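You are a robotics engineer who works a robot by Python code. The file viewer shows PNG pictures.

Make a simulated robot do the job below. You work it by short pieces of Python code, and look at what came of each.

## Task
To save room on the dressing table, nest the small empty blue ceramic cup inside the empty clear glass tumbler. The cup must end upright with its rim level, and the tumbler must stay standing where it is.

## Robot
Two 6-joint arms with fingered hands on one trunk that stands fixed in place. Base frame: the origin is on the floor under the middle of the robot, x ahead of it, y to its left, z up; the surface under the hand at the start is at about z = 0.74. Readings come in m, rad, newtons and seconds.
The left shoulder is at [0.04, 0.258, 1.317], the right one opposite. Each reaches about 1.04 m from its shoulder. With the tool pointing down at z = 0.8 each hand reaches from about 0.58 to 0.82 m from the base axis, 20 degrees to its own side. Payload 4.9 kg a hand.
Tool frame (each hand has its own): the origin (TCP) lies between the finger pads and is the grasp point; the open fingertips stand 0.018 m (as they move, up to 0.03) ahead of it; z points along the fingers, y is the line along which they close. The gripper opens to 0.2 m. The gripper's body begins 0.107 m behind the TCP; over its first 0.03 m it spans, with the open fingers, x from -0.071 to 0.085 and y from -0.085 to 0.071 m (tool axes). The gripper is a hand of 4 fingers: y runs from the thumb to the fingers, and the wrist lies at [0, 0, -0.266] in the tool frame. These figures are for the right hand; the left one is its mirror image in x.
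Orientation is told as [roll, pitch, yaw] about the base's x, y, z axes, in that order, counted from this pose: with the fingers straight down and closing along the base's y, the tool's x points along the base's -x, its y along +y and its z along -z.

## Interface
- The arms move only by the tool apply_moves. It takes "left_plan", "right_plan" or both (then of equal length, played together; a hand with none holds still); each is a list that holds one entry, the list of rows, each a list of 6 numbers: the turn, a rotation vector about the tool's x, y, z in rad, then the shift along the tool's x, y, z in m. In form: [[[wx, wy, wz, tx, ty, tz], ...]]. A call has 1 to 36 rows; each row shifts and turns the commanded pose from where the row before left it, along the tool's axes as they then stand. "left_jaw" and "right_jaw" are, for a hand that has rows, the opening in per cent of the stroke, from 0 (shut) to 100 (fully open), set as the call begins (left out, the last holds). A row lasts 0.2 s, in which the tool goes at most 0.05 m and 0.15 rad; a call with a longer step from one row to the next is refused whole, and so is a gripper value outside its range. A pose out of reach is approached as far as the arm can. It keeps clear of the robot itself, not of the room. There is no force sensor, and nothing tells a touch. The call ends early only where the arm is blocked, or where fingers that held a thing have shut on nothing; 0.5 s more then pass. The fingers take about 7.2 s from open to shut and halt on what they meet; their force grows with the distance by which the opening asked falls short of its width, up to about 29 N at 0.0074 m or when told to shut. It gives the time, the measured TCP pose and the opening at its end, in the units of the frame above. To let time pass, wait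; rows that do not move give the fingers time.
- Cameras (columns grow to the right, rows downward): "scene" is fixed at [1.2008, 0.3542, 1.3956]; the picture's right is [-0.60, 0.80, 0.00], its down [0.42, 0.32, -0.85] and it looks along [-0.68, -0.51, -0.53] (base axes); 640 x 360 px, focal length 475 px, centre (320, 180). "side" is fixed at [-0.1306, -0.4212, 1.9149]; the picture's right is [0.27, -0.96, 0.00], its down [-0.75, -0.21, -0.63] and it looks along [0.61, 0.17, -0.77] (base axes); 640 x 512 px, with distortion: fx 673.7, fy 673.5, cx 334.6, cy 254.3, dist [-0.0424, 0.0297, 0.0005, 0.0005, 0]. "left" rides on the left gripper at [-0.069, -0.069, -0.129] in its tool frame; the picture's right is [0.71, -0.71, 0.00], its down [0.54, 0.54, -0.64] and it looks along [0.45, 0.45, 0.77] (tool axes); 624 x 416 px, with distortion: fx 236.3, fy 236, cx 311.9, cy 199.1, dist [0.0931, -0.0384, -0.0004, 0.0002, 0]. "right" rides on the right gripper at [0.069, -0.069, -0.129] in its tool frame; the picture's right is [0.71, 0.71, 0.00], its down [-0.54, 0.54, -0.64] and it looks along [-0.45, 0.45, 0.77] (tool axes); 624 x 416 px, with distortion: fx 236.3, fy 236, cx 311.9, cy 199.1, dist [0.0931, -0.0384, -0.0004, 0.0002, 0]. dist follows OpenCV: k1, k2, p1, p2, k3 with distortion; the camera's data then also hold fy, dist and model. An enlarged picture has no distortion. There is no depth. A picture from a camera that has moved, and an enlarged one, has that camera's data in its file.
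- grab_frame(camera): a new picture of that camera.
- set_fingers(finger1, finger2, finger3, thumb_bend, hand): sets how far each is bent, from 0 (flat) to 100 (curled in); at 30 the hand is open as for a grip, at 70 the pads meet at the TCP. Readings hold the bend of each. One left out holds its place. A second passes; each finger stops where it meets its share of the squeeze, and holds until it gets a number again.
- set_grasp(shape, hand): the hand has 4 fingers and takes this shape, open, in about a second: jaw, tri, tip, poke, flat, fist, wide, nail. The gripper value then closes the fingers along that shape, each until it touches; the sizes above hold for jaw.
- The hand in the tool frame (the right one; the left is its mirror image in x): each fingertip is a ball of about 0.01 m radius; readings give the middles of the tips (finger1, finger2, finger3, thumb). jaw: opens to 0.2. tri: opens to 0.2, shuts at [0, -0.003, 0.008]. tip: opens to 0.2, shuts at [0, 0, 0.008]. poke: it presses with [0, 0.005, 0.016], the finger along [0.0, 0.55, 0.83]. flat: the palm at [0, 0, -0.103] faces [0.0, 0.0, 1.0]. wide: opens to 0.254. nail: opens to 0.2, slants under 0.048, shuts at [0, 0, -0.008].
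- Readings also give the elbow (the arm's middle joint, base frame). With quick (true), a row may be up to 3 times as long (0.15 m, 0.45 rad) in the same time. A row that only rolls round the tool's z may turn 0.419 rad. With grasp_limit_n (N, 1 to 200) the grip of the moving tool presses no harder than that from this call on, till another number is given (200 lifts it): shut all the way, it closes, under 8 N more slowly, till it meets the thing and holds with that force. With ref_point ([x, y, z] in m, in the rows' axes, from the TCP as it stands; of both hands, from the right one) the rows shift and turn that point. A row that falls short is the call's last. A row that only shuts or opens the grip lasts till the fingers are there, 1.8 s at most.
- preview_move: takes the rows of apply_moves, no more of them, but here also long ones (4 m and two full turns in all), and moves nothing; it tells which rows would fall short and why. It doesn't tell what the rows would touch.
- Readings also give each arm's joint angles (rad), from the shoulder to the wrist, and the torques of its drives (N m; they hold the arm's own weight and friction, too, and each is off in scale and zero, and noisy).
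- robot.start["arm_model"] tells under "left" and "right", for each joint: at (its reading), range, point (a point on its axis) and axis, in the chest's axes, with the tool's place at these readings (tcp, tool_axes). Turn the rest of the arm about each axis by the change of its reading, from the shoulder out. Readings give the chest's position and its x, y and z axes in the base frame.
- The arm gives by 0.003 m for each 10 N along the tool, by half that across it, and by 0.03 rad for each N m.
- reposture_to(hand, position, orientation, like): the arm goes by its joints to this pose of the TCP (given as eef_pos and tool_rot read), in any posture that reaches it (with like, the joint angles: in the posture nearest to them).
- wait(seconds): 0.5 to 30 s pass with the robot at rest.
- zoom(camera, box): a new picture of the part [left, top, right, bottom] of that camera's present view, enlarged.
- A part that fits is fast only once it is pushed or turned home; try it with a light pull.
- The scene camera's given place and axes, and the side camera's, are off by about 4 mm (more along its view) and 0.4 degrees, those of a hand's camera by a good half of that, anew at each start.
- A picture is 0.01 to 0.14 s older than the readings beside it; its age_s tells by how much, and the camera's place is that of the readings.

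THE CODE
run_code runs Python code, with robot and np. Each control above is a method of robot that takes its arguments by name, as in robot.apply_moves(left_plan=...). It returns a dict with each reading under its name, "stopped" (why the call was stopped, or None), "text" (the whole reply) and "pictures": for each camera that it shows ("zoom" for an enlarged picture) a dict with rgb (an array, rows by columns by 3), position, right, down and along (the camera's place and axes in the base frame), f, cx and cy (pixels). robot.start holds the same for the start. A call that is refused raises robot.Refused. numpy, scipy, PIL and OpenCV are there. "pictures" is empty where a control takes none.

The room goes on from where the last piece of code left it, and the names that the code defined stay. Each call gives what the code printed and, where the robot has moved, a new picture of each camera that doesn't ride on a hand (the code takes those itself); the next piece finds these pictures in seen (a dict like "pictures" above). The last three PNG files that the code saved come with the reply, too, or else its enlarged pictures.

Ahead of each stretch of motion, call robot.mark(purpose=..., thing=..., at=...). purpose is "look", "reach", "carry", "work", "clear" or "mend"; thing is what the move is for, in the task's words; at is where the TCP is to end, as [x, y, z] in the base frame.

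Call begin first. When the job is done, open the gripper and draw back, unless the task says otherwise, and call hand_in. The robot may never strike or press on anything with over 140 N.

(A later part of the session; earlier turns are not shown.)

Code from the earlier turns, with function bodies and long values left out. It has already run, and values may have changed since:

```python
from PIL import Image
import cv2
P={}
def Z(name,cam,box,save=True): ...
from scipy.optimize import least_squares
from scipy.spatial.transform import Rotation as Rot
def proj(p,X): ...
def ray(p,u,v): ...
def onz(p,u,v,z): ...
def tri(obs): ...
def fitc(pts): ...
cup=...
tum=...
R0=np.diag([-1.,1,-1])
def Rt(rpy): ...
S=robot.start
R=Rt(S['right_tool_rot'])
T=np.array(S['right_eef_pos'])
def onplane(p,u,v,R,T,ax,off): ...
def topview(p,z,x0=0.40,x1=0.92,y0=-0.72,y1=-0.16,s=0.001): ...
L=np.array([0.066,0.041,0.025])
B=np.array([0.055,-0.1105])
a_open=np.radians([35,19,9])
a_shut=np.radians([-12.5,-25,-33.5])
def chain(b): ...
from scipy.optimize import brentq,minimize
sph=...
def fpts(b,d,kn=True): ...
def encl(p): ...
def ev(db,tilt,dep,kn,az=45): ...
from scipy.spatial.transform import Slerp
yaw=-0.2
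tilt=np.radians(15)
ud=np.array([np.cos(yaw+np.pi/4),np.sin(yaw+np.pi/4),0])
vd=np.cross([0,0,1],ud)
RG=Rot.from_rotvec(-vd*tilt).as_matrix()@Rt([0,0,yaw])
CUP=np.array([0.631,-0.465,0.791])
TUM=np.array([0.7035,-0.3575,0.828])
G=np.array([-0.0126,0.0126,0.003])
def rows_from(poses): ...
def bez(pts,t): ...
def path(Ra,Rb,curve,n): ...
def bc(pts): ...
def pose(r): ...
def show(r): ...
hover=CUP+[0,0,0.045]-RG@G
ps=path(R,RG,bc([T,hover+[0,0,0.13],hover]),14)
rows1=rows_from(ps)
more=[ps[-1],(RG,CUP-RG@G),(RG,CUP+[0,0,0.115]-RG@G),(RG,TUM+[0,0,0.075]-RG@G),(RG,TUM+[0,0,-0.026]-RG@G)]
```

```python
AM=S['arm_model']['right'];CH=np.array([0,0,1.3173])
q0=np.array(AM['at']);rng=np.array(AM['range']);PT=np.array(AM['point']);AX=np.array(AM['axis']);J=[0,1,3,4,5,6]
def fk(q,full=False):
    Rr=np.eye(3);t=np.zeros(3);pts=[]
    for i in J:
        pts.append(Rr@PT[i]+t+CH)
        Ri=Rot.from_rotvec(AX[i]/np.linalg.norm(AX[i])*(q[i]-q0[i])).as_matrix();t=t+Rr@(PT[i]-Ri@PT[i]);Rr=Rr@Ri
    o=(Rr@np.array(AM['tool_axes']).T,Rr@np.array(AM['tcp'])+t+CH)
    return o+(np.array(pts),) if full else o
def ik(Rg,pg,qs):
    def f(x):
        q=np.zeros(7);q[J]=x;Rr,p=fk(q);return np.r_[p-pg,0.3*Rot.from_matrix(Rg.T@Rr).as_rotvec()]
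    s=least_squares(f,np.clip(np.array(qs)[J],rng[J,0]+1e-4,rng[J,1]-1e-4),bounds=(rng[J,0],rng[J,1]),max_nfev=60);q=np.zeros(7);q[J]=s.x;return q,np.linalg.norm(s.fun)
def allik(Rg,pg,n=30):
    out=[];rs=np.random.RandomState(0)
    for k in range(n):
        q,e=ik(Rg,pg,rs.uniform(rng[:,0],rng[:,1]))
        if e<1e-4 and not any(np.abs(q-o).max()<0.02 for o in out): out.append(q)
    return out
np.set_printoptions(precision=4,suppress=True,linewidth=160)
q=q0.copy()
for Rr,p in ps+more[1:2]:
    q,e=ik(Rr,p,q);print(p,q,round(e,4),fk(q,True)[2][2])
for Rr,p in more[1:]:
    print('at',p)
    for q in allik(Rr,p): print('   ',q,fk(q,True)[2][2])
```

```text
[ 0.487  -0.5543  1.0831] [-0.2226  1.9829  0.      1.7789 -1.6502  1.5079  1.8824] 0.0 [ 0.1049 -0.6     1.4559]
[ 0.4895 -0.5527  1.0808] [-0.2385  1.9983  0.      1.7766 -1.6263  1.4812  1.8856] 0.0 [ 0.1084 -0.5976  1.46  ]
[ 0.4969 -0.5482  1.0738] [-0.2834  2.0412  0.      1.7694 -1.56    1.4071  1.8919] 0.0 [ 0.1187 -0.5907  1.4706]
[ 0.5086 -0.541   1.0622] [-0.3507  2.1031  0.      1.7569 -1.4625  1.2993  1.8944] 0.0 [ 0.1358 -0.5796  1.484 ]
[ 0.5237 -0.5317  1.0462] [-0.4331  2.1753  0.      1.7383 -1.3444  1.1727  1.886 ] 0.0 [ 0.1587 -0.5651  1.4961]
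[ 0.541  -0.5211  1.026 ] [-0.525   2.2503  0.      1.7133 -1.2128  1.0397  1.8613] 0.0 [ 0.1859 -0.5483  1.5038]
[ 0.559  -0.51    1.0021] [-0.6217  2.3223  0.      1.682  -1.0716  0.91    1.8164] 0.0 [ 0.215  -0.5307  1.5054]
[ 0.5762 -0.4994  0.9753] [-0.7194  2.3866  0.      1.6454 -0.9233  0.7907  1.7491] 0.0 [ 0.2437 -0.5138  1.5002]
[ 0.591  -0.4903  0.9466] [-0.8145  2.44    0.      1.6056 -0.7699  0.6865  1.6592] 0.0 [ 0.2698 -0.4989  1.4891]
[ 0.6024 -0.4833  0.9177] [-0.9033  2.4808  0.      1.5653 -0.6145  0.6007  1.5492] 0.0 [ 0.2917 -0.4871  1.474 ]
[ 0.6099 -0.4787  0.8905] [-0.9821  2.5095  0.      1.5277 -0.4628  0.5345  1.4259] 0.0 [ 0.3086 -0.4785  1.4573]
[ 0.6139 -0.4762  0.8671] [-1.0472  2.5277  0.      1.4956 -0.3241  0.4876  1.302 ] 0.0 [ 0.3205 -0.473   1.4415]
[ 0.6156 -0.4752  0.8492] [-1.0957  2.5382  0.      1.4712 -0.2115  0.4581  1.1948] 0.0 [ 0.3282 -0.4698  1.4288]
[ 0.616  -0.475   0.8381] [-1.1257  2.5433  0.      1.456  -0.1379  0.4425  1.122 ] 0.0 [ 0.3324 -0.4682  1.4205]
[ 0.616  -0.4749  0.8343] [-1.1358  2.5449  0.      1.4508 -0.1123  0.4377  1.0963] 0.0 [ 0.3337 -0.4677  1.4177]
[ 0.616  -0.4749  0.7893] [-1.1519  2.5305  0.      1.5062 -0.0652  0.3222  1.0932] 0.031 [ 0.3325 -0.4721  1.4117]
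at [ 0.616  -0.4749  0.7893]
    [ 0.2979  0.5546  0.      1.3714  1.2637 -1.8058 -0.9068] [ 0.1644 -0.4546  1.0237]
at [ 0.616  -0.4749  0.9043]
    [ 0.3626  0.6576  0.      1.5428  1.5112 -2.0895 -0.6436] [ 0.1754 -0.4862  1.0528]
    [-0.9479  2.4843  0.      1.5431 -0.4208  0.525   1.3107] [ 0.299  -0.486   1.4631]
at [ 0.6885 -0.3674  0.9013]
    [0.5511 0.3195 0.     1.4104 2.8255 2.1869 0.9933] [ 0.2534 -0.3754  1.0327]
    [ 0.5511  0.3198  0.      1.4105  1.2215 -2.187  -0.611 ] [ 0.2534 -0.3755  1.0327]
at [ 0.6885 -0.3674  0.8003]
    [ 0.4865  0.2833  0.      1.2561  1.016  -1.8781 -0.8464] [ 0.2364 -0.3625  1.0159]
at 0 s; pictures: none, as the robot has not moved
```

```python
def mkR(az,tl):
    u=np.array([np.cos(az),np.sin(az),0]);v=np.cross([0,0,1],u)
    return Rot.from_rotvec(-v*tl).as_matrix()
for tl,az in [(0,0)]+[(t,a) for t in(8,15) for a in range(0,360,45)]:
    Rg=mkR(np.radians(az),np.radians(tl))@Rt([0,0,-0.4])
    hv=CUP+[0,0,0.045]
    pp=path(R,Rg,bc([T,hv+[0,0,0.13],hv]),14)+[(Rg,CUP),(Rg,CUP+[0,0,.06]),(Rg,CUP+[0,0,.115]),(Rg,(CUP+TUM)/2+[0,0,.095]),(Rg,TUM+[0,0,.075]),(Rg,TUM+[0,0,.025]),(Rg,TUM+[0,0,-.026])]
    q=q0.copy();es=[];qs=[]
    for Rr,p in pp: q,e=ik(Rr,p,q);es.append(e);qs.append(q)
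    print(tl,az,round(max(es),4),qs[15],qs[-1])
for dz in(0.045,0.12,0.2):
  qg,e=ik(RG,CUP+[0,0,dz]-RG@G,[0.33,0.6,0,1.45,1.38,-1.95,-0.78]);print(dz,qg,e)
  for t in np.linspace(0,1,11):
    Rr,p,pts=fk(q0+(qg-q0)*t,True);print('  ',p,Rr[:,2],pts[2],pts[4])
```

```text
0 0 0.1574 [-1.1519  2.5656  0.      1.4518 -0.3988  0.4928  1.5498] [-1.104   2.5656  0.      1.5217  0.0211  0.4094  1.215 ]
8 0 0.1398 [-1.1519  2.5656  0.      1.5014 -0.3528  0.3234  1.5888] [-1.104   2.5656  0.      1.5673  0.2823  0.2695  1.0077]
8 45 0.1336 [-1.1519  2.5656  0.      1.4629 -0.2201  0.4384  1.4172] [-1.1313  2.5656  0.      1.5052  0.2979  0.4088  0.9532]
8 90 0.1423 [-1.1519  2.5656  0.      1.423  -0.2472  0.5746  1.3826] [-1.1464  2.5656  0.      1.4504  0.1788  0.5426  1.0273]
8 135 0.1602 [-1.1519  2.5656  0.      1.403  -0.3401  0.6549  1.4263] [-1.1381  2.5656  0.      1.4376  0.0321  0.5996  1.1455]
8 180 0.1766 [-1.1519  2.5656  0.      1.4106 -0.4477  0.6456  1.5201] [-1.1104  2.5656  0.      1.4738 -0.111   0.5553  1.2893]
8 225 0.1823 [-1.1519  2.5656  0.      1.4435 -0.5498  0.5518  1.6518] [-1.0813  2.5656  0.      1.5357 -0.2305  0.4355  1.4383]
8 270 0.1743 [-1.1519  2.5656  0.      1.4864 -0.6254  0.418   1.7874] [-1.0691  2.5656  0.      1.5873 -0.2619  0.2981  1.5166]
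8 315 0.1568 [-1.1519  2.5656  0.      1.5121 -0.5798  0.3179  1.7997] [-1.0791  2.5656  0.      1.6002 -0.0315  0.219   1.3254]
15 0 0.1259 [-1.1519  2.5656  0.      1.5519 -0.3291  0.1608  1.6455] [-1.1098  2.5656  0.      1.6049  0.8264  0.178   0.4945]
15 45 0.114 [-1.1519  2.5583  0.      1.4749 -0.0238  0.3974  1.251 ] [-1.1519  2.5656  0.      1.4966  0.5274  0.4251  0.7277]
15 90 0.1313 [-1.1519  2.5656  0.      1.4022 -0.1512  0.6463  1.2723] [-1.1519  2.5656  0.      1.4281  0.2326  0.6277  0.9602]
15 135 0.1644 [-1.1519  2.5656  0.      1.3683 -0.3209  0.7832  1.3553] [-1.1519  2.5656  0.      1.3886  0.011   0.7409  1.1253]
15 180 0.1943 [-1.1519  2.5656  0.      1.3807 -0.4903  0.7679  1.498 ] [-1.1204  2.5656  0.      1.4305 -0.1865  0.6822  1.3138]
15 225 0.2048 [-1.1519  2.5656  0.      1.4384 -0.6655  0.6058  1.7228] [-1.0645  2.5656  0.      1.5463 -0.4185  0.4729  1.5935]
15 270 0.1901 [-1.1284  2.5656  0.      1.5486 -0.9849  0.3776  2.1424] [-1.0444  2.5656  0.      1.6403 -0.6923  0.2362  1.9447]
15 315 0.1579 [-1.1442  2.5656  0.      1.5826 -1.1722  0.194   2.436 ] [-1.0648  2.5656  0.      1.6648 -0.4723  0.056   1.8142]
0.045 [ 0.3131  0.597   0.      1.4505  1.3557 -1.9157 -0.8046] 3.996180387367699e-12
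   [ 0.4864 -0.5541  1.0838] [ 0.0001  0.     -1.    ] [ 0.1042 -0.6004  1.4552] [ 0.4864 -0.5541  1.3496]
   [ 0.5627 -0.5001  1.0962] [ 0.3147  0.3066 -0.8983] [ 0.0888 -0.6176  1.4105] [ 0.4791 -0.5816  1.335 ]
   [ 0.6387 -0.4783  1.1485] [ 0.621   0.4725 -0.6253] [ 0.0781 -0.628   1.3627] [ 0.4737 -0.6039  1.3148]
   [ 0.6985 -0.5061  1.2132] [ 0.8563  0.4289 -0.2877] [ 0.0726 -0.6312  1.3133] [ 0.4709 -0.6201  1.2897]
   [ 0.7323 -0.5779  1.2534] [ 0.9807  0.1936 -0.0277] [ 0.0724 -0.6274  1.2636] [ 0.4716 -0.6294  1.2608]
   [ 0.7395 -0.6657  1.2414] [ 0.9904 -0.1305  0.0447] [ 0.0776 -0.6165  1.2151] [ 0.4763 -0.631   1.2295]
   [ 0.7273 -0.7312  1.172 ] [ 0.911  -0.4014 -0.0951] [ 0.0878 -0.5988  1.1691] [ 0.4852 -0.6245  1.1973]
   [ 0.7047 -0.7436  1.0652] [ 0.7762 -0.5045 -0.3782] [ 0.1026 -0.5745  1.1268] [ 0.4984 -0.6095  1.1658]
   [ 0.6775 -0.6932  0.9552] [ 0.6099 -0.404  -0.6818] [ 0.1212 -0.5442  1.0896] [ 0.5155 -0.5858  1.1365]
   [ 0.6478 -0.5942  0.8734] [ 0.4213 -0.1529 -0.8939] [ 0.1427 -0.5085  1.0583] [ 0.5359 -0.5536  1.1111]
   [ 0.616  -0.4749  0.8343] [ 0.2157  0.143  -0.9659] [ 0.1662 -0.4679  1.0338] [ 0.5587 -0.513   1.091 ]
0.12 [ 0.3674  0.6615  0.      1.548   1.5229 -2.1024 -0.6319] 9.579584809446597e-12
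   [ 0.4864 -0.5541  1.0838] [ 0.0001  0.     -1.    ] [ 0.1042 -0.6004  1.4552] [ 0.4864 -0.5541  1.3496]
   [ 0.5658 -0.4938  1.1016] [ 0.3275  0.3142 -0.8911] [ 0.0886 -0.617   1.413 ] [ 0.4788 -0.5773  1.3385]
   [ 0.6435 -0.468   1.1634] [ 0.64    0.4803 -0.5998] [ 0.0781 -0.6273  1.3679] [ 0.4735 -0.5956  1.3228]
   [ 0.7028 -0.4956  1.2382] [ 0.8715  0.4243 -0.2457] [ 0.0729 -0.6312  1.3211] [ 0.4711 -0.6084  1.3035]
   [ 0.7342 -0.5697  1.2855] [0.9851 0.1711 0.0148] [ 0.0734 -0.6286  1.2739] [ 0.4723 -0.6152  1.2816]
   [ 0.7392 -0.6586  1.2764] [ 0.9844 -0.1622  0.0681] [ 0.0795 -0.6197  1.2277] [ 0.4775 -0.6154  1.2583]
   [ 0.7262 -0.7213  1.2084] [ 0.9007 -0.4229 -0.0994] [ 0.0909 -0.6044  1.1839] [ 0.4868 -0.6089  1.2348]
   [ 0.7041 -0.7282  1.106 ] [ 0.7679 -0.4998 -0.4007] [ 0.107  -0.5831  1.1436] [ 0.5    -0.5954  1.2125]
   [ 0.6776 -0.6744  1.006 ] [ 0.6046 -0.375  -0.7027] [ 0.1273 -0.5562  1.1079] [ 0.5169 -0.5748  1.1928]
   [ 0.6476 -0.5798  0.9375] [ 0.417  -0.1225 -0.9006] [ 0.1507 -0.5241  1.0779] [ 0.5367 -0.5472  1.1769]
   [ 0.616  -0.4749  0.9093] [ 0.2157  0.143  -0.9659] [ 0.1763 -0.4874  1.0543] [ 0.5587 -0.513   1.166 ]
0.2 [ 0.4654  0.7102  0.      1.6083  1.7247 -2.3269 -0.4308] 1.152068150933566e-09
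   [ 0.4864 -0.5541  1.0838] [ 0.0001  0.     -1.    ] [ 0.1042 -0.6004  1.4552] [ 0.4864 -0.5541  1.3496]
   [ 0.5711 -0.4887  1.1098] [ 0.3487  0.3231 -0.8798] [ 0.0879 -0.6165  1.4152] [ 0.4785 -0.5745  1.3437]
   [ 0.6516 -0.4617  1.1848] [ 0.6716  0.484  -0.5609] [ 0.0774 -0.6267  1.3722] [ 0.4731 -0.5904  1.3339]
   [ 0.7091 -0.4938  1.2722] [ 0.8962  0.4036 -0.1842] [ 0.0729 -0.6311  1.3275] [ 0.4709 -0.6011  1.3211]
   [ 0.7357 -0.5744  1.3257] [0.9901 0.1203 0.0724] [ 0.0747 -0.6294  1.2825] [ 0.4725 -0.6064  1.3065]
   [ 0.736  -0.6656  1.3156] [ 0.97   -0.225   0.0923] [ 0.0827 -0.6218  1.2385] [ 0.4782 -0.6058  1.2911]
   [ 0.7211 -0.723   1.2449] [ 0.8773 -0.4652 -0.1177] [ 0.0967 -0.6083  1.1971] [ 0.4879 -0.5993  1.2762]
   [ 0.6995 -0.7192  1.1454] [ 0.7454 -0.4984 -0.4427] [ 0.1159 -0.5892  1.1594] [ 0.5014 -0.5867  1.2631]
   [ 0.6738 -0.6574  1.0569] [ 0.5854 -0.3363 -0.7377] [ 0.1396 -0.5647  1.1266] [ 0.5182 -0.568   1.253 ]
   [ 0.6443 -0.5653  1.0045] [ 0.4013 -0.0825 -0.9122] [ 0.1668 -0.5353  1.0996] [ 0.5377 -0.5434  1.247 ]
   [ 0.616  -0.4749  0.9893] [ 0.2157  0.143  -0.9659] [ 0.1962 -0.5014  1.0792] [ 0.5587 -0.513   1.246 ]
at 0 s; pictures: none, as the robot has not moved
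```

```python
P['SC']=S['pictures']['scene'];P['SD']=S['pictures']['side']
e1=onz(P['SC'],297,90,0.735);e2=onz(P['SC'],217,358,0.735);ed=(e2-e1)/np.linalg.norm(e2-e1);en=np.array([ed[1],-ed[0],0])
dep=lambda X:round(float((np.array(X)-e1)@en),3)
print(e1,e2,en)
for nm,c,u,v in[('back left corner','SD',437,85),('front left','SD',277,117),('fridge front','SC',188,120),('fridge back','SC',126,118),('back edge','SC',90,138),('organiser','SC',98,197),('organiser2','SC',47,262),('basket','SC',143,182),('jar','SC',228,132)]:
    X=onz(P[c],u,v,0.735);print(nm,X,dep(X))
Xf=onz(P['SC'],188,120,0.735)
for h in(0.95,1.0,1.05):print(h,proj(P['SC'],[Xf[0],Xf[1],h]))
print(dep(T),dep(hover),dep([0.72,-0.723,1.24]))
tg=CUP+[0,0,0.2]-RG@G
print(tg,Rot.from_matrix(RG@R0).as_euler('xyz'))
```

```text
[-0.1136 -0.7443  0.735 ] [ 0.8962 -0.087   0.735 ] [ 0.5455 -0.8381  0.    ]
back left corner [ 1.4782 -0.2776  0.735 ] 0.477
front left [1.2221 0.1164 0.735 ] 0.007
fridge front [ 0.3132 -0.8608  0.735 ] 0.33
fridge back [ 0.4272 -1.0388  0.735 ] 0.542
back edge [ 0.5809 -0.9975  0.735 ] 0.591
organiser [ 0.7482 -0.6792  0.735 ] 0.416
organiser2 [ 0.9461 -0.5425  0.735 ] 0.409
basket [ 0.6379 -0.6497  0.735 ] 0.331
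jar [ 0.2965 -0.6891  0.735 ] 0.177
0.95 [[177.7228  55.9018]]
1.0 [[175.1009  39.533 ]]
1.05 [[172.3807  22.5496]]
0.168 0.172 0.437
[ 0.616  -0.4749  0.9893] [ 0.1872 -0.1841 -0.2173]
at 0 s; pictures: none, as the robot has not moved
```

```python
tg=CUP+[0,0,0.185]-RG@G
qg,e=ik(RG,tg,[0.45,0.7,0,1.6,1.7,-2.3,-0.45])
robot.mark(purpose='reach',thing='blue ceramic cup',at=[float(x) for x in CUP-RG@G])
r=robot.set_fingers(finger1=50,finger2=68,finger3=68,thumb_bend=50,hand='right');show(r)
try:
    r=robot.reposture_to(hand='right',position=tg.tolist(),orientation=Rot.from_matrix(RG@R0).as_euler('xyz').tolist(),like=qg.tolist());show(r);print(r['text'][:300])
    g=robot.grab_frame(camera='right');P['r1']=g['pictures']['right'];Image.fromarray(P['r1']['rgb']).save('r1.png')
except robot.Refused as ex: print('refused',ex)
```

```text
{'stopped': None, 'time': 1.3, 'right_eef_pos': [0.487, -0.5543, 1.0831], 'right_tool_rot': [0.0, -0.001, -0.551], 'right_width': 0.0875, 'right_shape': 'fingers', 'right_bend': [44.0, 49.0, 49.0, 50.0], 'right_fingertips': [[0.0721, 0.0003, 0.0124], [0.0003, 0.0603, 0.0152], [-0.0601, 0.0, 0.0157], [-0.0004, -0.0726, 0.0126]], 'right_joint angles': [-0.218, 1.981, 0.0, 1.78, -1.655, 1.513, 1.88], 'right_joint torques': [13.65, 20.15, 0.31, -3.3, -0.18, -0.11, -0.08], 'right_elbow': [0.1036, -0.5986, 1.4554]}
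{'stopped': None, 'time': 9.6, 'right_eef_pos': [0.6169, -0.4744, 0.9735], 'right_tool_rot': [0.187, -0.183, -0.217], 'right_width': 0.0696, 'right_shape': 'fingers', 'right_bend': [50.0, 68.0, 68.0, 50.0], 'right_fingertips': [[0.0602, -0.0002, 0.0075], [-0.0004, 0.0138, 0.0087], [-0.0152, -0.0002, 0.0082], [0.0002, -0.0603, 0.0083]], 'right_joint angles': [0.445, 0.703, 0.0, 1.6, 1.686, -2.283, -0.469], 'right_joint torques': [19.52, 14.36, 0.97, 9.21, 0.08, 0.1, -0.18], 'right_elbow': [0.193, -0.4971, 1.0718]}
time: 9.6
left_eef_pos: [0.7365, 0.2575, 0.8941]
left_tool_rot: [0.0, 0.001, 0.001]
left_width: 0.1997
left_shape: jaw
left_bend: [30.0, 30.0, 30.0, 30.0]
left_fingertips: [[-0.1101, 0.0006, 0.0079], [0.0005, 0.1095, 0.0069], [0.1106, -0.0009, 0.0074], [-0.0002, -0.1101, 0.0082]]
left_joint angles:
at 10 s; pictures: scene, side, r1.png
```

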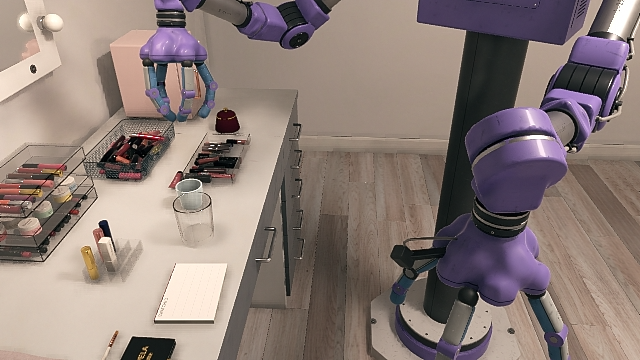

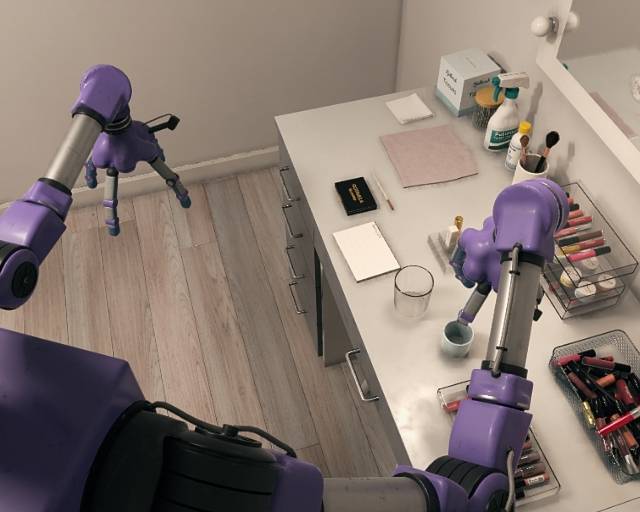

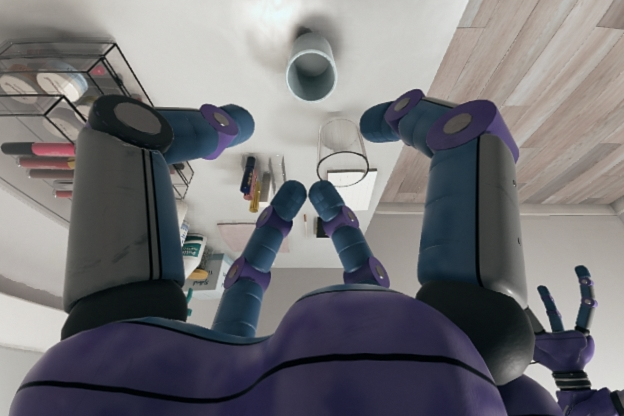

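```python
R1,T1=pose(r)
Z('sc_h1','scene',[125,66,231,126]);Z('r_f1','right',[215,170,410,300]);Z('r_c1','right',[240,20,400,200])
Z('r_cup1','right',[255,28,371,105],save=False);Z('r_t1','right',[285,114,401,191],save=False)
for f in r['right_fingertips']: print(proj(P['sc_h1'],T1+R1@np.array(f)),proj(P['r_f1'],T1+R1@np.array(f)))
print(R1.T@(P['sc_h1']['position']-T1),R1.T@(P['r1']['position']-T1),R1.T@P['r1']['along'])
```

```text
sc_h1 6.00 times; it has an f, cx and cy of its own 2848.4 1172.0 684.0 (360, 640, 3)
r_f1 3.22 times; it has an f, cx and cy of its own 760.5 310.1 93.6 (414, 624, 3)
r_c1 2.39 times; it has an f, cx and cy of its own 564.0 293.1 411.6 (414, 624, 3)
r_cup1 5.48 times; it has an f, cx and cy of its own 1295.0 306.0 912.7 (414, 624, 3)
r_t1 5.43 times; it has an f, cx and cy of its own 1283.8 145.8 457.2 (414, 624, 3)
[[471.7985 277.9431]] [[ 538.0326 -144.2518]]
[[340.114  301.3985]] [[353.7848  70.722 ]]
[[284.3849 298.9321]] [[267.1918  73.9728]]
[[252.7603 274.7508]] [[  90.4838 -145.8614]]
[-0.4621  0.9825 -0.164 ] [ 0.0709 -0.0716 -0.1318] [-0.4558  0.4534  0.7659]
at 10 s; pictures: sc_h1.png, r_f1.png, r_c1.png
```

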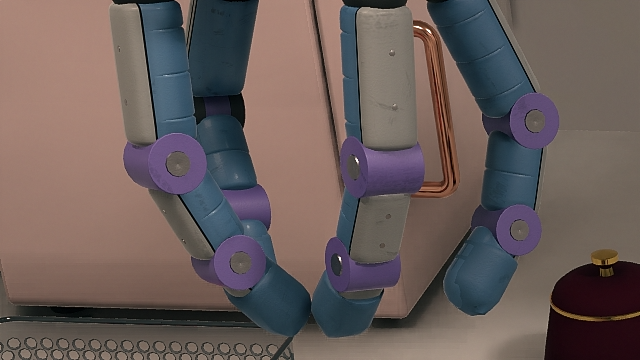

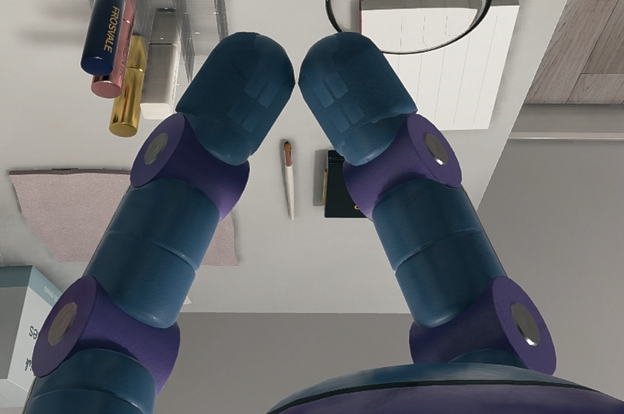

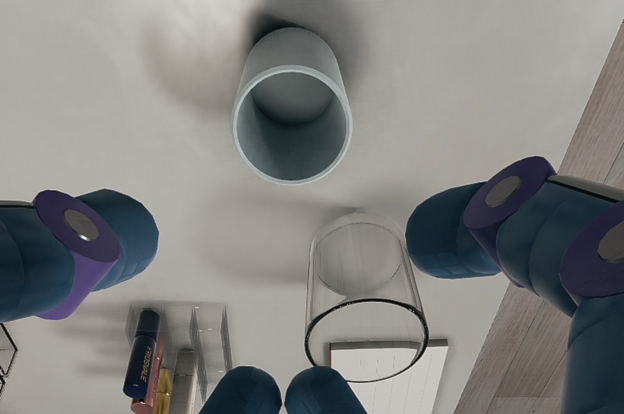

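```python
for nm,uv,ax,off in [('f3 pip',(177,164),1,.0115),('f3 dip',(241,263),1,.0105),('f3 tip',(285,308),1,0),('f1 pip',(535,121),1,.0115),('f1 dip',(519,231),1,.0105),('f1 tip',(472,288),1,0),('f2 pip',(354,167),0,-.0115),('f2 dip',(337,264),0,-.0105)]:
    print(nm,onplane(P['sc_h1'],*uv,R1,T1,ax,off))
for nm,uv,ax,off in [('f3 pip',(62,324),1,-.0115),('f3 dip',(156,149),1,-.0105),('f3 tip',(252,73),1,0),('f2 pip',(526,324),0,.0115),('f2 dip',(434,148),0,.0105),('f2 tip',(340,73),0,0)]:
    print(nm,onplane(P['r_f1'],*uv,R1,T1,ax,off))
Image.fromarray(P['r_cup1']['rgb']).save('a.png');Image.fromarray(P['r_t1']['rgb']).save('b.png')
```

```text
f3 pip [-0.0558  0.0115 -0.0441]
f3 dip [-0.0352  0.0105 -0.0079]
f3 tip [-0.0153  0.      0.0115]
f1 pip [ 0.0838  0.0115 -0.051 ]
f1 dip [ 0.0753  0.0105 -0.0102]
f1 tip [0.0599 0.     0.0113]
f2 pip [-0.0115  0.055  -0.0443]
f2 dip [-0.0105  0.0346 -0.0083]
f3 pip [-0.0614 -0.0115 -0.0429]
f3 dip [-0.0408 -0.0105 -0.0059]
f3 tip [-0.0213  0.      0.0141]
f2 pip [ 0.0115  0.0443 -0.0508]
f2 dip [ 0.0105  0.0251 -0.0171]
f2 tip [0.     0.0084 0.0027]
at 10 s; pictures: a.png, b.png
```

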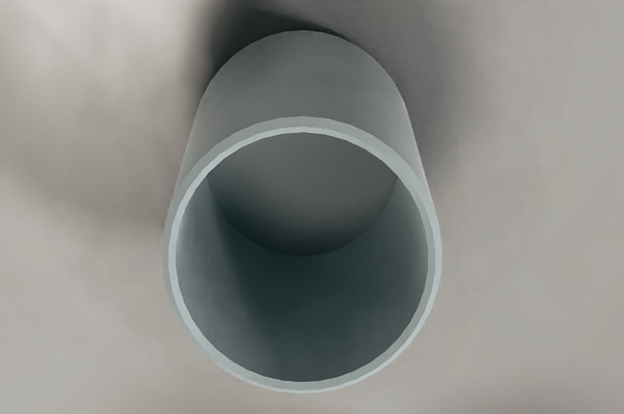

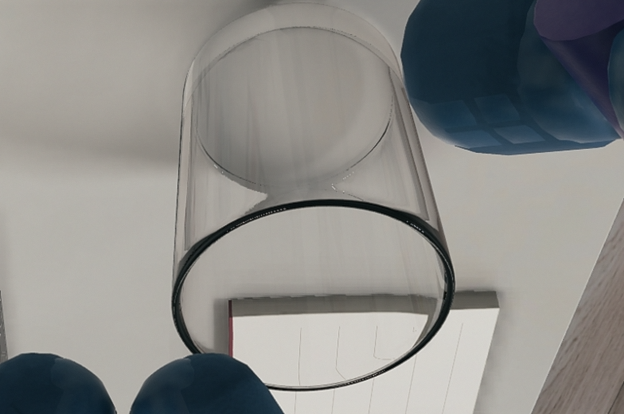

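```python
L=np.array([0.066,0.0415,0.028]);B=np.array([0.055,-0.113])
from scipy.optimize import fsolve
def chain_r(rt):
    def c(x):
        a=np.array([x[0],x[0]-x[1],x[0]-1.6*x[1]]);return np.vstack([B,B+np.cumsum(np.c_[L*np.sin(a),L*np.cos(a)],0)])
    return c(fsolve(lambda x:c(x)[-1]-[rt,0.008],[0.1,0.5]))
for rt in(0,0.01,0.015,0.06,0.11):print(rt,chain_r(rt)[1:3].ravel())
def fpts(rt,d,kn=False):
    c=chain_r(rt);d=np.array(d,float);C=np.outer(c[:,0],d)+np.outer(c[:,1],[0,0,1]);out=[]
    for i,rr in ((2,0.010),(1,0.010)):
        for t in np.linspace(0,1,50): out.append(C[i]+(C[i+1]-C[i])*t+rr*sph)
    if kn:
        s=np.cross(d,[0,0,1]);th=np.linspace(0,2*np.pi,60)
        for sg in(-1,1): out.append(C[2]+sg*0.0102*s+0.0098*(np.outer(np.cos(th),d)+np.outer(np.sin(th),[0,0,1])))
    return np.vstack(out),C
def prof(r1,r2,tx,ty,kn):
    Rr=Rot.from_rotvec(np.radians([-ty,tx,0])).as_matrix()
    p1,C1=fpts(r1,[1,0,0],kn);p2,C2=fpts(r2,[0,1,0],kn);p=np.vstack([p1,p2])@Rr.T;t1=Rr@C1[-1];t2=Rr@C2[-1];z0=min(t1[2],t2[2])
    hs=np.arange(-0.004,0.05,0.002);E=[encl(p[p[:,2]>z0-h]) for h in hs];rs=np.array([e[1] for e in E])
    h0=np.interp(0.028,rs,hs);h1=np.interp(0.037,rs,hs);w=np.degrees(np.arctan((np.interp(h0+.002,hs,rs)-np.interp(h0-.004,hs,rs))/.006))
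    cs=np.array([e[0] for e in E]);off=[np.interp(h1,hs,cs[:,i])-np.interp(h0,hs,cs[:,i]) for i in(0,1)]
    return 'rim over tips %.4f depth %.4f wedge %.1f dz %.4f off %s'%(h0,h1-h0,w,t1[2]-t2[2],np.array(off))
for kn in(False,True):
  for r1,r2 in[(.016,.016),(.02,.02),(.021,.01),(.028,.01),(.023,0),(.03,0)]:
    for tx,ty in[(10.6,10.6),(18,18),(12,20)]:
        print(kn,r1,r2,tx,ty,prof(r1,r2,tx,ty,kn))
```

```text
0 [ 0.0395 -0.0488  0.0184 -0.0131]
0.01 [ 0.0512 -0.0471  0.0303 -0.0113]
0.015 [ 0.0561 -0.047   0.0357 -0.0109]
0.06 [ 0.0861 -0.0548  0.0769 -0.0143]
0.11 [ 0.0932 -0.0592  0.1061 -0.0197]
False 0.016 0.016 10.6 10.6 rim over tips 0.0072 depth 0.0162 wedge 33.8 dz 0.0000 off [0.0034 0.0034]
False 0.016 0.016 18 18 rim over tips 0.0080 depth 0.0168 wedge 31.1 dz 0.0000 off [0.0019 0.0019]
False 0.016 0.016 12 20 rim over tips 0.0062 depth 0.0165 wedge 32.7 dz 0.0022 off [0.0029 0.0014]
False 0.02 0.02 10.6 10.6 rim over tips 0.0030 depth 0.0133 wedge 34.0 dz 0.0000 off [0.0041 0.0041]
False 0.02 0.02 18 18 rim over tips 0.0034 depth 0.0143 wedge 33.1 dz 0.0000 off [0.0022 0.0022]
False 0.02 0.02 12 20 rim over tips 0.0015 depth 0.0146 wedge 32.8 dz 0.0027 off [0.0037 0.0016]
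False 0.021 0.01 10.6 10.6 rim over tips 0.0064 depth 0.0166 wedge 32.8 dz -0.0020 off [0.0036 0.0032]
False 0.021 0.01 18 18 rim over tips 0.0067 depth 0.0170 wedge 32.1 dz -0.0033 off [0.0016 0.001 ]
False 0.021 0.01 12 20 rim over tips 0.0071 depth 0.0169 wedge 32.5 dz -0.0009 off [0.0031 0.001 ]
False 0.028 0.01 10.6 10.6 rim over tips 0.0013 depth 0.0144 wedge 31.9 dz -0.0033 off [0.0042 0.0037]
False 0.028 0.01 18 18 rim over tips 0.0011 depth 0.0150 wedge 30.6 dz -0.0055 off [0.0028 0.0025]
False 0.028 0.01 12 20 rim over tips 0.0017 depth 0.0149 wedge 30.8 dz -0.0023 off [0.0044 0.002 ]
False 0.023 0 10.6 10.6 rim over tips 0.0086 depth 0.0205 wedge 29.4 dz -0.0042 off [0.0034 0.003 ]
False 0.023 0 18 18 rim over tips 0.0086 depth 0.0201 wedge 29.0 dz -0.0070 off [ 0.0011 -0.    ]
False 0.023 0 12 20 rim over tips 0.0084 depth 0.0210 wedge 29.3 dz -0.0047 off [0.0031 0.0001]
False 0.03 0 10.6 10.6 rim over tips 0.0025 depth 0.0169 wedge 29.1 dz -0.0055 off [0.0045 0.0032]
False 0.03 0 18 18 rim over tips 0.0019 depth 0.0172 wedge 27.8 dz -0.0091 off [0.0024 0.001 ]
False 0.03 0 12 20 rim over tips 0.0023 depth 0.0174 wedge 27.5 dz -0.0061 off [0.0042 0.0005]
True 0.016 0.016 10.6 10.6 rim over tips 0.0072 depth 0.0066 wedge 33.8 dz 0.0000 off [0.002 0.002]
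True 0.016 0.016 18 18 rim over tips 0.0080 depth 0.0067 wedge 31.2 dz 0.0000 off [0.0023 0.0023]
True 0.016 0.016 12 20 rim over tips 0.0061 depth 0.0081 wedge 45.7 dz 0.0022 off [0.0028 0.0006]
True 0.02 0.02 10.6 10.6 rim over tips 0.0030 depth 0.0084 wedge 34.0 dz 0.0000 off [0.0025 0.0025]
True 0.02 0.02 18 18 rim over tips 0.0034 depth 0.0085 wedge 33.1 dz 0.0000 off [0.0018 0.0018]
True 0.02 0.02 12 20 rim over tips 0.0015 depth 0.0100 wedge 32.8 dz 0.0027 off [ 0.0049 -0.0004]
True 0.021 0.01 10.6 10.6 rim over tips 0.0064 depth 0.0069 wedge 35.6 dz -0.0020 off [0.0022 0.002 ]
True 0.021 0.01 18 18 rim over tips 0.0064 depth 0.0075 wedge 40.0 dz -0.0033 off [0.0022 0.0018]
True 0.021 0.01 12 20 rim over tips 0.0071 depth 0.0074 wedge 40.0 dz -0.0009 off [0.0029 0.0012]
True 0.028 0.01 10.6 10.6 rim over tips 0.0013 depth 0.0095 wedge 31.9 dz -0.0033 off [0.0023 0.0043]
True 0.028 0.01 18 18 rim over tips 0.0011 depth 0.0100 wedge 30.6 dz -0.0055 off [0.0012 0.0032]
True 0.028 0.01 12 20 rim over tips 0.0017 depth 0.0094 wedge 30.8 dz -0.0023 off [0.0041 0.0004]
True 0.023 0 10.6 10.6 rim over tips 0.0082 depth 0.0105 wedge 40.8 dz -0.0042 off [0.0029 0.0013]
True 0.023 0 18 18 rim over tips 0.0064 depth 0.0133 wedge 38.4 dz -0.0070 off [ 0.003  -0.0019]
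True 0.023 0 12 20 rim over tips 0.0081 depth 0.0111 wedge 46.5 dz -0.0047 off [0.003  0.0013]
True 0.03 0 10.6 10.6 rim over tips 0.0025 depth 0.0100 wedge 29.1 dz -0.0055 off [0.0031 0.003 ]
True 0.03 0 18 18 rim over tips 0.0019 depth 0.0109 wedge 34.6 dz -0.0091 off [0.0019 0.0017]
True 0.03 0 12 20 rim over tips 0.0023 depth 0.0096 wedge 27.5 dz -0.0061 off [0.0039 0.0006]
at 10 s; pictures: none, as the robot has not moved
```

```python
from scipy.ndimage import map_coordinates,gaussian_filter1d
def circ(c,rad,n=90):
    th=np.linspace(0,2*np.pi,n,endpoint=False);return np.array(c)+rad*np.c_[np.cos(th),np.sin(th),0*th]
o={'cup out':('r_cup1',[(163,250),(442,250),(303,116),(303,393),(205,155),(402,156),(203,351),(402,351)]),
'cup in':('r_cup1',[(176,256),(429,256),(303,132),(303,381),(213,168),(393,169),(213,344),(392,344)]),
'tum out':('r_t1',[(171,302),(455,276),(322,199),(318,392),(230,222),(410,221),(400,364),(190,347)]),
'tum in':('r_t1',[(180,303),(446,277),(322,207),(318,386),(234,230),(405,228),(396,358),(198,346)])}
for k,(n,pts) in o.items():
    for z in ((0.788,0.791,0.794) if 'cup' in k else (0.825,0.828,0.831)):
        print(k,z,np.array(fitc(np.array([onz(P[n],u,v,z) for u,v in pts]))))
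tilt=np.radians(25)
RG=Rot.from_rotvec(-vd*tilt).as_matrix()@Rt([0,0,yaw])
def grip(rt,Rg,rin=0.028,rtum=0.037,kn=False):
    p=np.vstack([fpts(rt,[-1,0,0],kn)[0],fpts(rt,[0,1,0],kn)[0]])@Rg.T
    zs=np.arange(-0.012,0.04,0.001);E=[encl(p[p[:,2]<z]) for z in zs];rs=[e[1] for e in E];cs=np.array([e[0] for e in E])
    out=[]
    for rr in(rin,rtum):
        z=np.interp(rr,rs,zs);out.append(np.array([np.interp(z,zs,cs[:,0]),np.interp(z,zs,cs[:,1]),z]))
    return out
for rt in(0.0145,0.0165,0.0185):print(rt,grip(rt,RG),RG@np.array([-rt/2,rt/2,0.008]))
Gw=grip(0.0165,RG)[0]
hover=CUP+[0,0,0.03]-Gw
ps=path(R1,RG,bc([T1,hover+[0,0,0.05],hover]),9);rows2=rows_from(ps)
more=[ps[-1],(RG,CUP-Gw),(RG,CUP+[0,0,0.11]-Gw),(RG,TUM+[0,0,0.07]-Gw),(RG,TUM+[0,0,-0.026]-Gw)]
print(robot.preview_move(right_plan=[rows2+rows_from(more)])['text'])
print(robot.preview_move(right_plan=[rows2+rows_from(more[:2])])['text'])
q=np.array(r['right_joint angles'])
for Rr,p in more: q,e=ik(Rr,p,q);print(q,e,fk(q,True)[2][2:5].ravel())
```

```text
cup out 0.788 [ 0.6377 -0.4625  0.0314  0.0001]
cup out 0.791 [ 0.6363 -0.4634  0.0311  0.0001]
cup out 0.794 [ 0.635  -0.4643  0.0308  0.0001]
cup in 0.788 [ 0.6376 -0.4626  0.0284  0.    ]
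cup in 0.791 [ 0.6363 -0.4635  0.0281  0.    ]
cup in 0.794 [ 0.6349 -0.4643  0.0278  0.    ]
tum out 0.825 [ 0.7138 -0.3536  0.0409  0.0006]
tum out 0.828 [ 0.7114 -0.3559  0.0404  0.0006]
tum out 0.831 [ 0.7089 -0.3582  0.0399  0.0006]
tum in 0.825 [ 0.7138 -0.3537  0.0381  0.0005]
tum in 0.828 [ 0.7114 -0.356   0.0376  0.0005]
tum in 0.831 [ 0.7089 -0.3583  0.0372  0.0005]
0.0145 [array([0.0128, 0.0085, 0.0068]), array([0.0151, 0.01  , 0.0249])] [ 0.0106  0.007  -0.0029]
0.0165 [array([0.0136, 0.009 , 0.0049]), array([0.0159, 0.0105, 0.0215])] [ 0.0116  0.0077 -0.0023]
0.0185 [array([0.0142, 0.0094, 0.0035]), array([0.018 , 0.0119, 0.0179])] [ 0.0127  0.0084 -0.0017]
every row is in reach
right fingertips at the last pose, as now bent (base frame): [[0.637, -0.351, 0.773], [0.694, -0.351, 0.795], [0.706, -0.369, 0.795], [0.684, -0.422, 0.773]]
every row is in reach
right fingertips at the last pose, as now bent (base frame): [[0.564, -0.459, 0.762], [0.622, -0.459, 0.784], [0.633, -0.476, 0.784], [0.611, -0.529, 0.762]]
[ 0.1914  0.6748  0.      1.4717  1.4043 -1.595  -0.9759] 1.3611260140343222e-13 [ 0.1276 -0.4913  1.0375  0.2555 -0.5195  1.0263  0.5238 -0.5361  1.057 ]
[ 0.189   0.6368  0.      1.414   1.3568 -1.5417 -1.0422] 6.480867609328826e-09 [ 0.1285 -0.48    1.0288  0.2549 -0.511   1.0101  0.5238 -0.5361  1.027 ]
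[ 0.2255  0.775   0.      1.5923  1.5427 -1.7325 -0.8105] 1.9835339933469074e-08 [ 0.1315 -0.5192  1.0648  0.2611 -0.5402  1.0725  0.5238 -0.5361  1.137 ]
[ 0.4354  0.4023  0.      1.4959  1.255  -1.9148 -0.7383] 5.0537669576771146e-11 [ 0.2145 -0.4043  1.0198  0.3438 -0.4207  1.0371  0.5963 -0.4286  1.134 ]
[ 0.3811  0.3508  0.      1.3391  1.0995 -1.6627 -0.9521] 1.3920343731034652e-10 [ 0.2007 -0.3864  1.0042  0.3301 -0.4073  0.9942  0.5963 -0.4286  1.038 ]
at 10 s; pictures: scene, side
```

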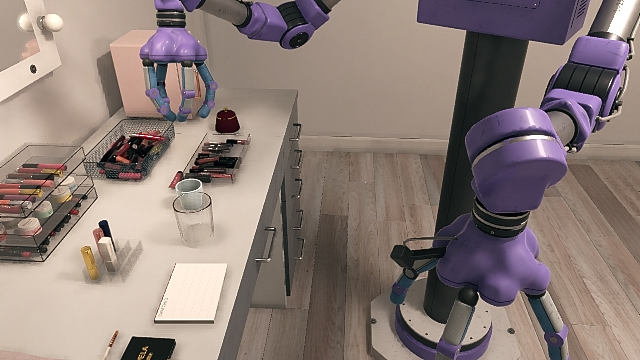

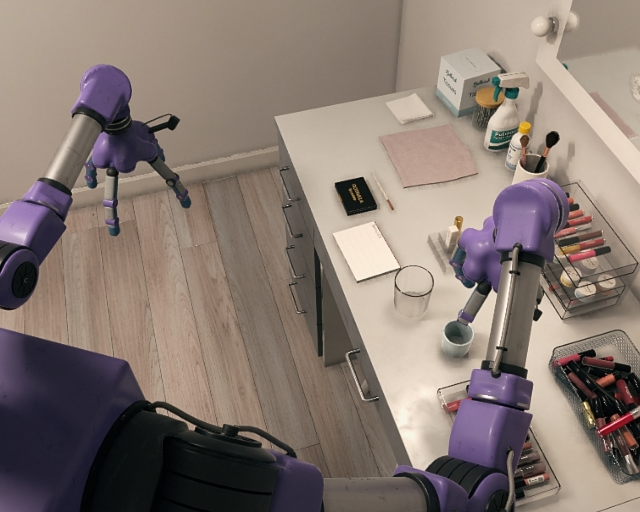

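```python
hover=CUP+[0.001,0,0.022]-Gw
ps=path(R1,RG,bc([T1,hover+[0,0,0.05],hover]),9)
robot.mark(purpose='reach',thing='blue ceramic cup',at=[float(x) for x in CUP-Gw])
r=robot.apply_moves(right_plan=[rows_from(ps)]);show(r);cmd=ps[-1];print(cmd[1],Rot.from_matrix(RG@R0).as_euler('xyz'))
r2=r;R2,T2=pose(r)
Z('sc_h2','scene',[136,150,242,210]);Z('sd_h2','side',[405,285,511,370]);Z('r_h2','right',[200,105,410,245])
```

```text
{'stopped': None, 'time': 11.8, 'right_eef_pos': [0.6188, -0.4736, 0.8093], 'right_tool_rot': [0.32, -0.299, -0.246], 'right_width': 0.0696, 'right_shape': 'fingers', 'right_bend': [50.0, 68.0, 68.0, 50.0], 'right_fingertips': [[0.0602, -0.0002, 0.0075], [-0.0004, 0.0138, 0.0087], [-0.0152, -0.0002, 0.0082], [0.0002, -0.0603, 0.0083]], 'right_joint angles': [0.197, 0.667, 0.0, 1.454, 1.4, -1.59, -0.993], 'right_joint torques': [16.22, 15.3, 1.19, 10.31, 0.14, 0.43, -0.13], 'right_elbow': [0.1295, -0.4872, 1.0361], "right joints allow a turn about the tool's z of": [4.014, -1.92]}
[ 0.6184 -0.474   0.8081] [ 0.3185 -0.3035 -0.2491]
sc_h2 6.00 times; it has an f, cx and cy of its own 2848.4 1106.0 180.0 (360, 640, 3)
sd_h2 6.00 times; it has an f, cx and cy of its own 4039.2 -421.9 -184.2 (512, 640, 3)
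r_h2 2.98 times; it has an f, cx and cy of its own 704.9 331.7 277.1 (414, 624, 3)
at 12 s; pictures: scene, side, sc_h2.png, sd_h2.png, r_h2.png
```

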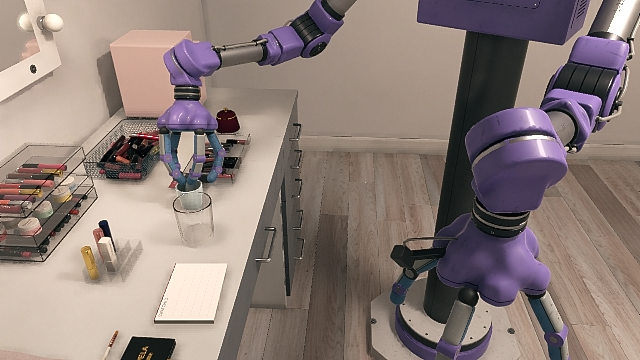

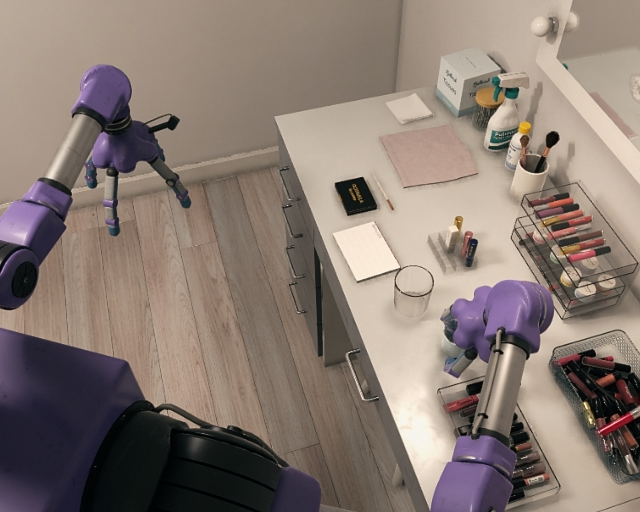

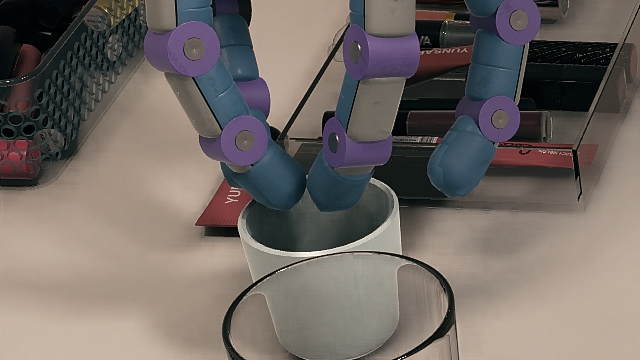

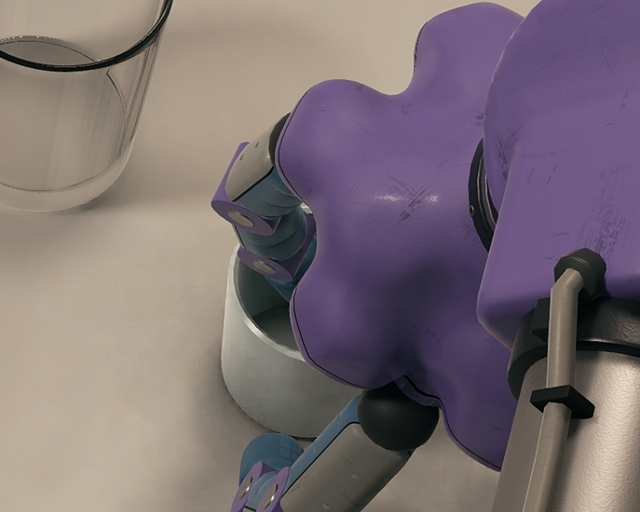

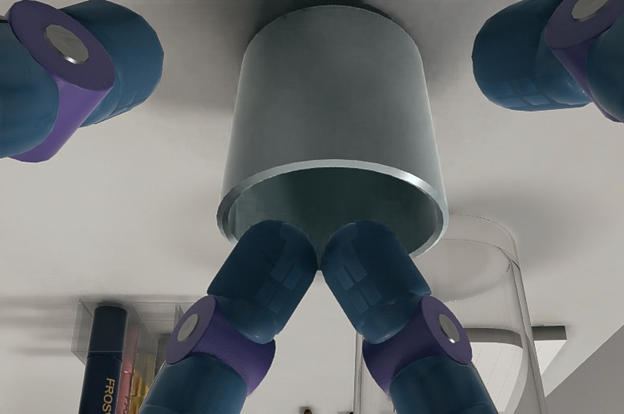

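```python
def corr(p,d):
    q=dict(p);A=np.c_[p['right'],p['down'],p['along']];A2=A@Rot.from_rotvec(d[3:]).as_matrix()
    q['position']=p['position']+A@d[:3];q['right'],q['down'],q['along']=A2.T;return q
rims=[(n,'co',pts) for n,pts in cup.items()]+[(n,'to',pts) for n,pts in tum.items()]+[(o[k][0],kk,o[k][1]) for k,kk in(('cup out','co'),('cup in','ci'),('tum out','to'),('tum in','ti'))]
rims+=[('r_h2','co',[(216.5,218),(449,216),(333,159),(270,168),(395,168),(235,187),(431,187),(432,249),(226,240)]),('r_h2','ci',[(228,218),(437,217),(333,167),(275,175),(390,175),(422,246)])]
POS={0:(R,T),1:(R1,T1),2:(R2,T2)};which={'r_cup':0,'r_both':0,'r_cup1':1,'r_t1':1,'r_f1':1,'r_h2':2}
# finger marks: picture, pose, finger, joint, side, pixel
marks=[('sc_h1',1,3,'p',1,(177,164)),('sc_h1',1,3,'d',1,(241,263)),('sc_h1',1,2,'p',-1,(354,167)),('sc_h1',1,2,'d',-1,(337,264)),
('sc_h2',2,3,'p',1,(194,49)),('sc_h2',2,3,'d',1,(245.5,141)),('sc_h2',2,2,'p',-1,(355,53)),('sc_h2',2,2,'d',-1,(333,143)),
('sd_h2',2,2,'p',1,(240,218)),('sd_h2',2,2,'d',1,(262,267)),
('r_f1',1,3,'p',-1,(62,324)),('r_f1',1,3,'d',-1,(156,149)),('r_f1',1,2,'p',1,(526,324)),('r_f1',1,2,'d',1,(434,148))]
def BA():
    nP=len(POS)
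    def un(x): return dict(c=x[0:3],t=x[3:6],co=x[6],ci=x[7],to=x[8],ti=x[9],sc=x[10:16],sd=x[16:22],r_=x[22:28],p=x[28:31],d=x[31:34],po=x[34:].reshape(nP,6))
    def pz(u,k):
        Rk,Tk=POS[k];return Rot.from_rotvec(u['po'][k,3:]).as_matrix()@Rk,Tk+u['po'][k,:3]
    def cam(u,n):
        p=corr(P[n],u[n[:2]])
        if n[:2]=='r_':
            k=which[n];Rk,Tk=POS[k];Rn,Tn=pz(u,k);D=Rn@Rk.T
            p['position']=Tn+D@(p['position']-Tk)
            for a in('right','down','along'):p[a]=D@p[a]
        return p
    x0=np.r_[CUP,TUM,.031,.028,.04,.0375,np.zeros(18),.0556,-.047,.0115,.0352,-.011,.0105,np.zeros(6*nP)]
    sg=np.r_[[1]*10,[.003,.003,.006,.005,.005,.005]*2,.002,.002,.003,.003,.003,.003,[.0007]*6,([.0005]*3+[.002]*3)*nP]
    def f(x):
        u=un(x);res=[(x-x0)/sg]
        for n,k,pts in rims:
            p=cam(u,n);c=u[k[0]];X=np.array([onz(p,a,b,c[2]) for a,b in pts]);res.append((np.linalg.norm(X-c,axis=1)-u[k])/.0005)
        for n,k,fi,j,s,uv in marks:
            a,z,w=u[j];X=np.array([-a,s*w,z]) if fi==3 else np.array([s*w,a,z]);Rn,Tn=pz(u,k);res.append((proj(cam(u,n),Tn+Rn@X)[0]-uv)/1.2)
        return np.concatenate(res)
    s=least_squares(f,x0,x_scale=1e-3,loss='soft_l1');u=un(s.x);sd=np.sqrt(np.diag(np.linalg.inv(s.jac.T@s.jac)))
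    print('rms',np.sqrt(np.mean(s.fun**2)),'sd',sd[:10])
    return u,cam,pz
U,cam,pz=BA()
for k,v in U.items():print(k,v)
print('cup - tcp',U['c']-pz(U,2)[1],'want',Gw,'tum-cup',U['t']-U['c'])
```

```text
rms 0.9065675178278366 sd [0.0007 0.0007 0.0008 0.0008 0.0008 0.0007 0.0001 0.0002 0.0002 0.0003]
c [ 0.6309 -0.4623  0.7959]
t [ 0.7044 -0.3558  0.8325]
co 0.030858972785478885
ci 0.02783901403764488
to 0.039961023478839904
ti 0.03719212125963997
sc [-0.0011 -0.0009  0.0029  0.0019  0.0004  0.0002]
sd [-0.0009  0.001  -0.0002  0.0039  0.0003  0.0008]
r_ [ 0.0039 -0.0001 -0.0043  0.0002  0.0022 -0.0018]
p [ 0.055  -0.0471  0.0112]
d [ 0.0345 -0.0109  0.0103]
po [[-0.0001  0.      0.0001  0.0002  0.0002  0.0009]
 [ 0.0007  0.0005 -0.0001 -0.0012 -0.0017  0.0007]
 [-0.0003 -0.0006 -0.      0.0018  0.0017 -0.0006]]
cup - tcp [ 0.0124  0.0118 -0.0134] want [0.0136 0.009  0.0049] tum-cup [0.0735 0.1065 0.0367]
at 12 s; pictures: none, as the robot has not moved
```

```python
def go(d,n,curve=None,Rb=None,**kw):
    global cmd
    Ra,pa=cmd;ps=path(Ra,Ra if Rb is None else Rb,curve if curve is not None else [pa,pa+np.array(d)],n)
    r=robot.apply_moves(right_plan=[rows_from(ps)],**kw);cmd=ps[-1];show(r);print('cmd',cmd[1]);return r
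d=(U['c']-pz(U,2)[1])-Gw
r=go(d,3);rin=r
Z('r_in','right',[235,150,385,250])
r=robot.set_fingers(finger2=66,finger3=66,hand='right');show(r);r3=r
Z('r_h3','right',[235,150,385,250]);Z('sc_h3','scene',[136,155,242,215])
```

```text
{'stopped': None, 'time': 12.7, 'right_eef_pos': [0.6178, -0.4707, 0.7906], 'right_tool_rot': [0.32, -0.299, -0.248], 'right_width': 0.0696, 'right_shape': 'fingers', 'right_bend': [50.0, 68.0, 68.0, 50.0], 'right_fingertips': [[0.0602, -0.0002, 0.0075], [-0.0004, 0.0138, 0.0087], [-0.0152, -0.0002, 0.0082], [0.0002, -0.0603, 0.0083]], 'right_joint angles': [0.19, 0.637, 0.0, 1.426, 1.363, -1.557, -1.028], 'right_joint torques': [15.84, 16.32, 1.12, 10.98, 0.2, 0.66, -0.22], 'right_elbow': [0.1281, -0.4813, 1.0294], "right joints allow a turn about the tool's z of": [4.014, -1.92]}
cmd [ 0.6171 -0.4712  0.7898]
r_in 4.15 times; it has an f, cx and cy of its own 981.1 319.7 203.1 (414, 624, 3)
{'stopped': None, 'time': 13.8, 'right_eef_pos': [0.6174, -0.4705, 0.7928], 'right_tool_rot': [0.322, -0.303, -0.247], 'right_width': 0.0697, 'right_shape': 'fingers', 'right_bend': [50.0, 66.0, 66.0, 50.0], 'right_fingertips': [[0.0602, -0.0002, 0.0075], [-0.0011, 0.0216, 0.0089], [-0.0199, 0.0006, 0.0073], [0.0002, -0.0603, 0.0083]], 'right_joint angles': [0.187, 0.641, 0.0, 1.431, 1.367, -1.555, -1.026], 'right_joint torques': [14.45, 14.75, 1.45, 10.2, 0.2, 0.44, -0.22], 'right_elbow': [0.1278, -0.4814, 1.0282]}
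r_h3 4.15 times; it has an f, cx and cy of its own 981.1 319.7 203.1 (414, 624, 3)
sc_h3 6.00 times; it has an f, cx and cy of its own 2848.4 1106.0 150.0 (360, 640, 3)
at 14 s; pictures: scene, side, r_in.png, r_h3.png, sc_h3.png
```

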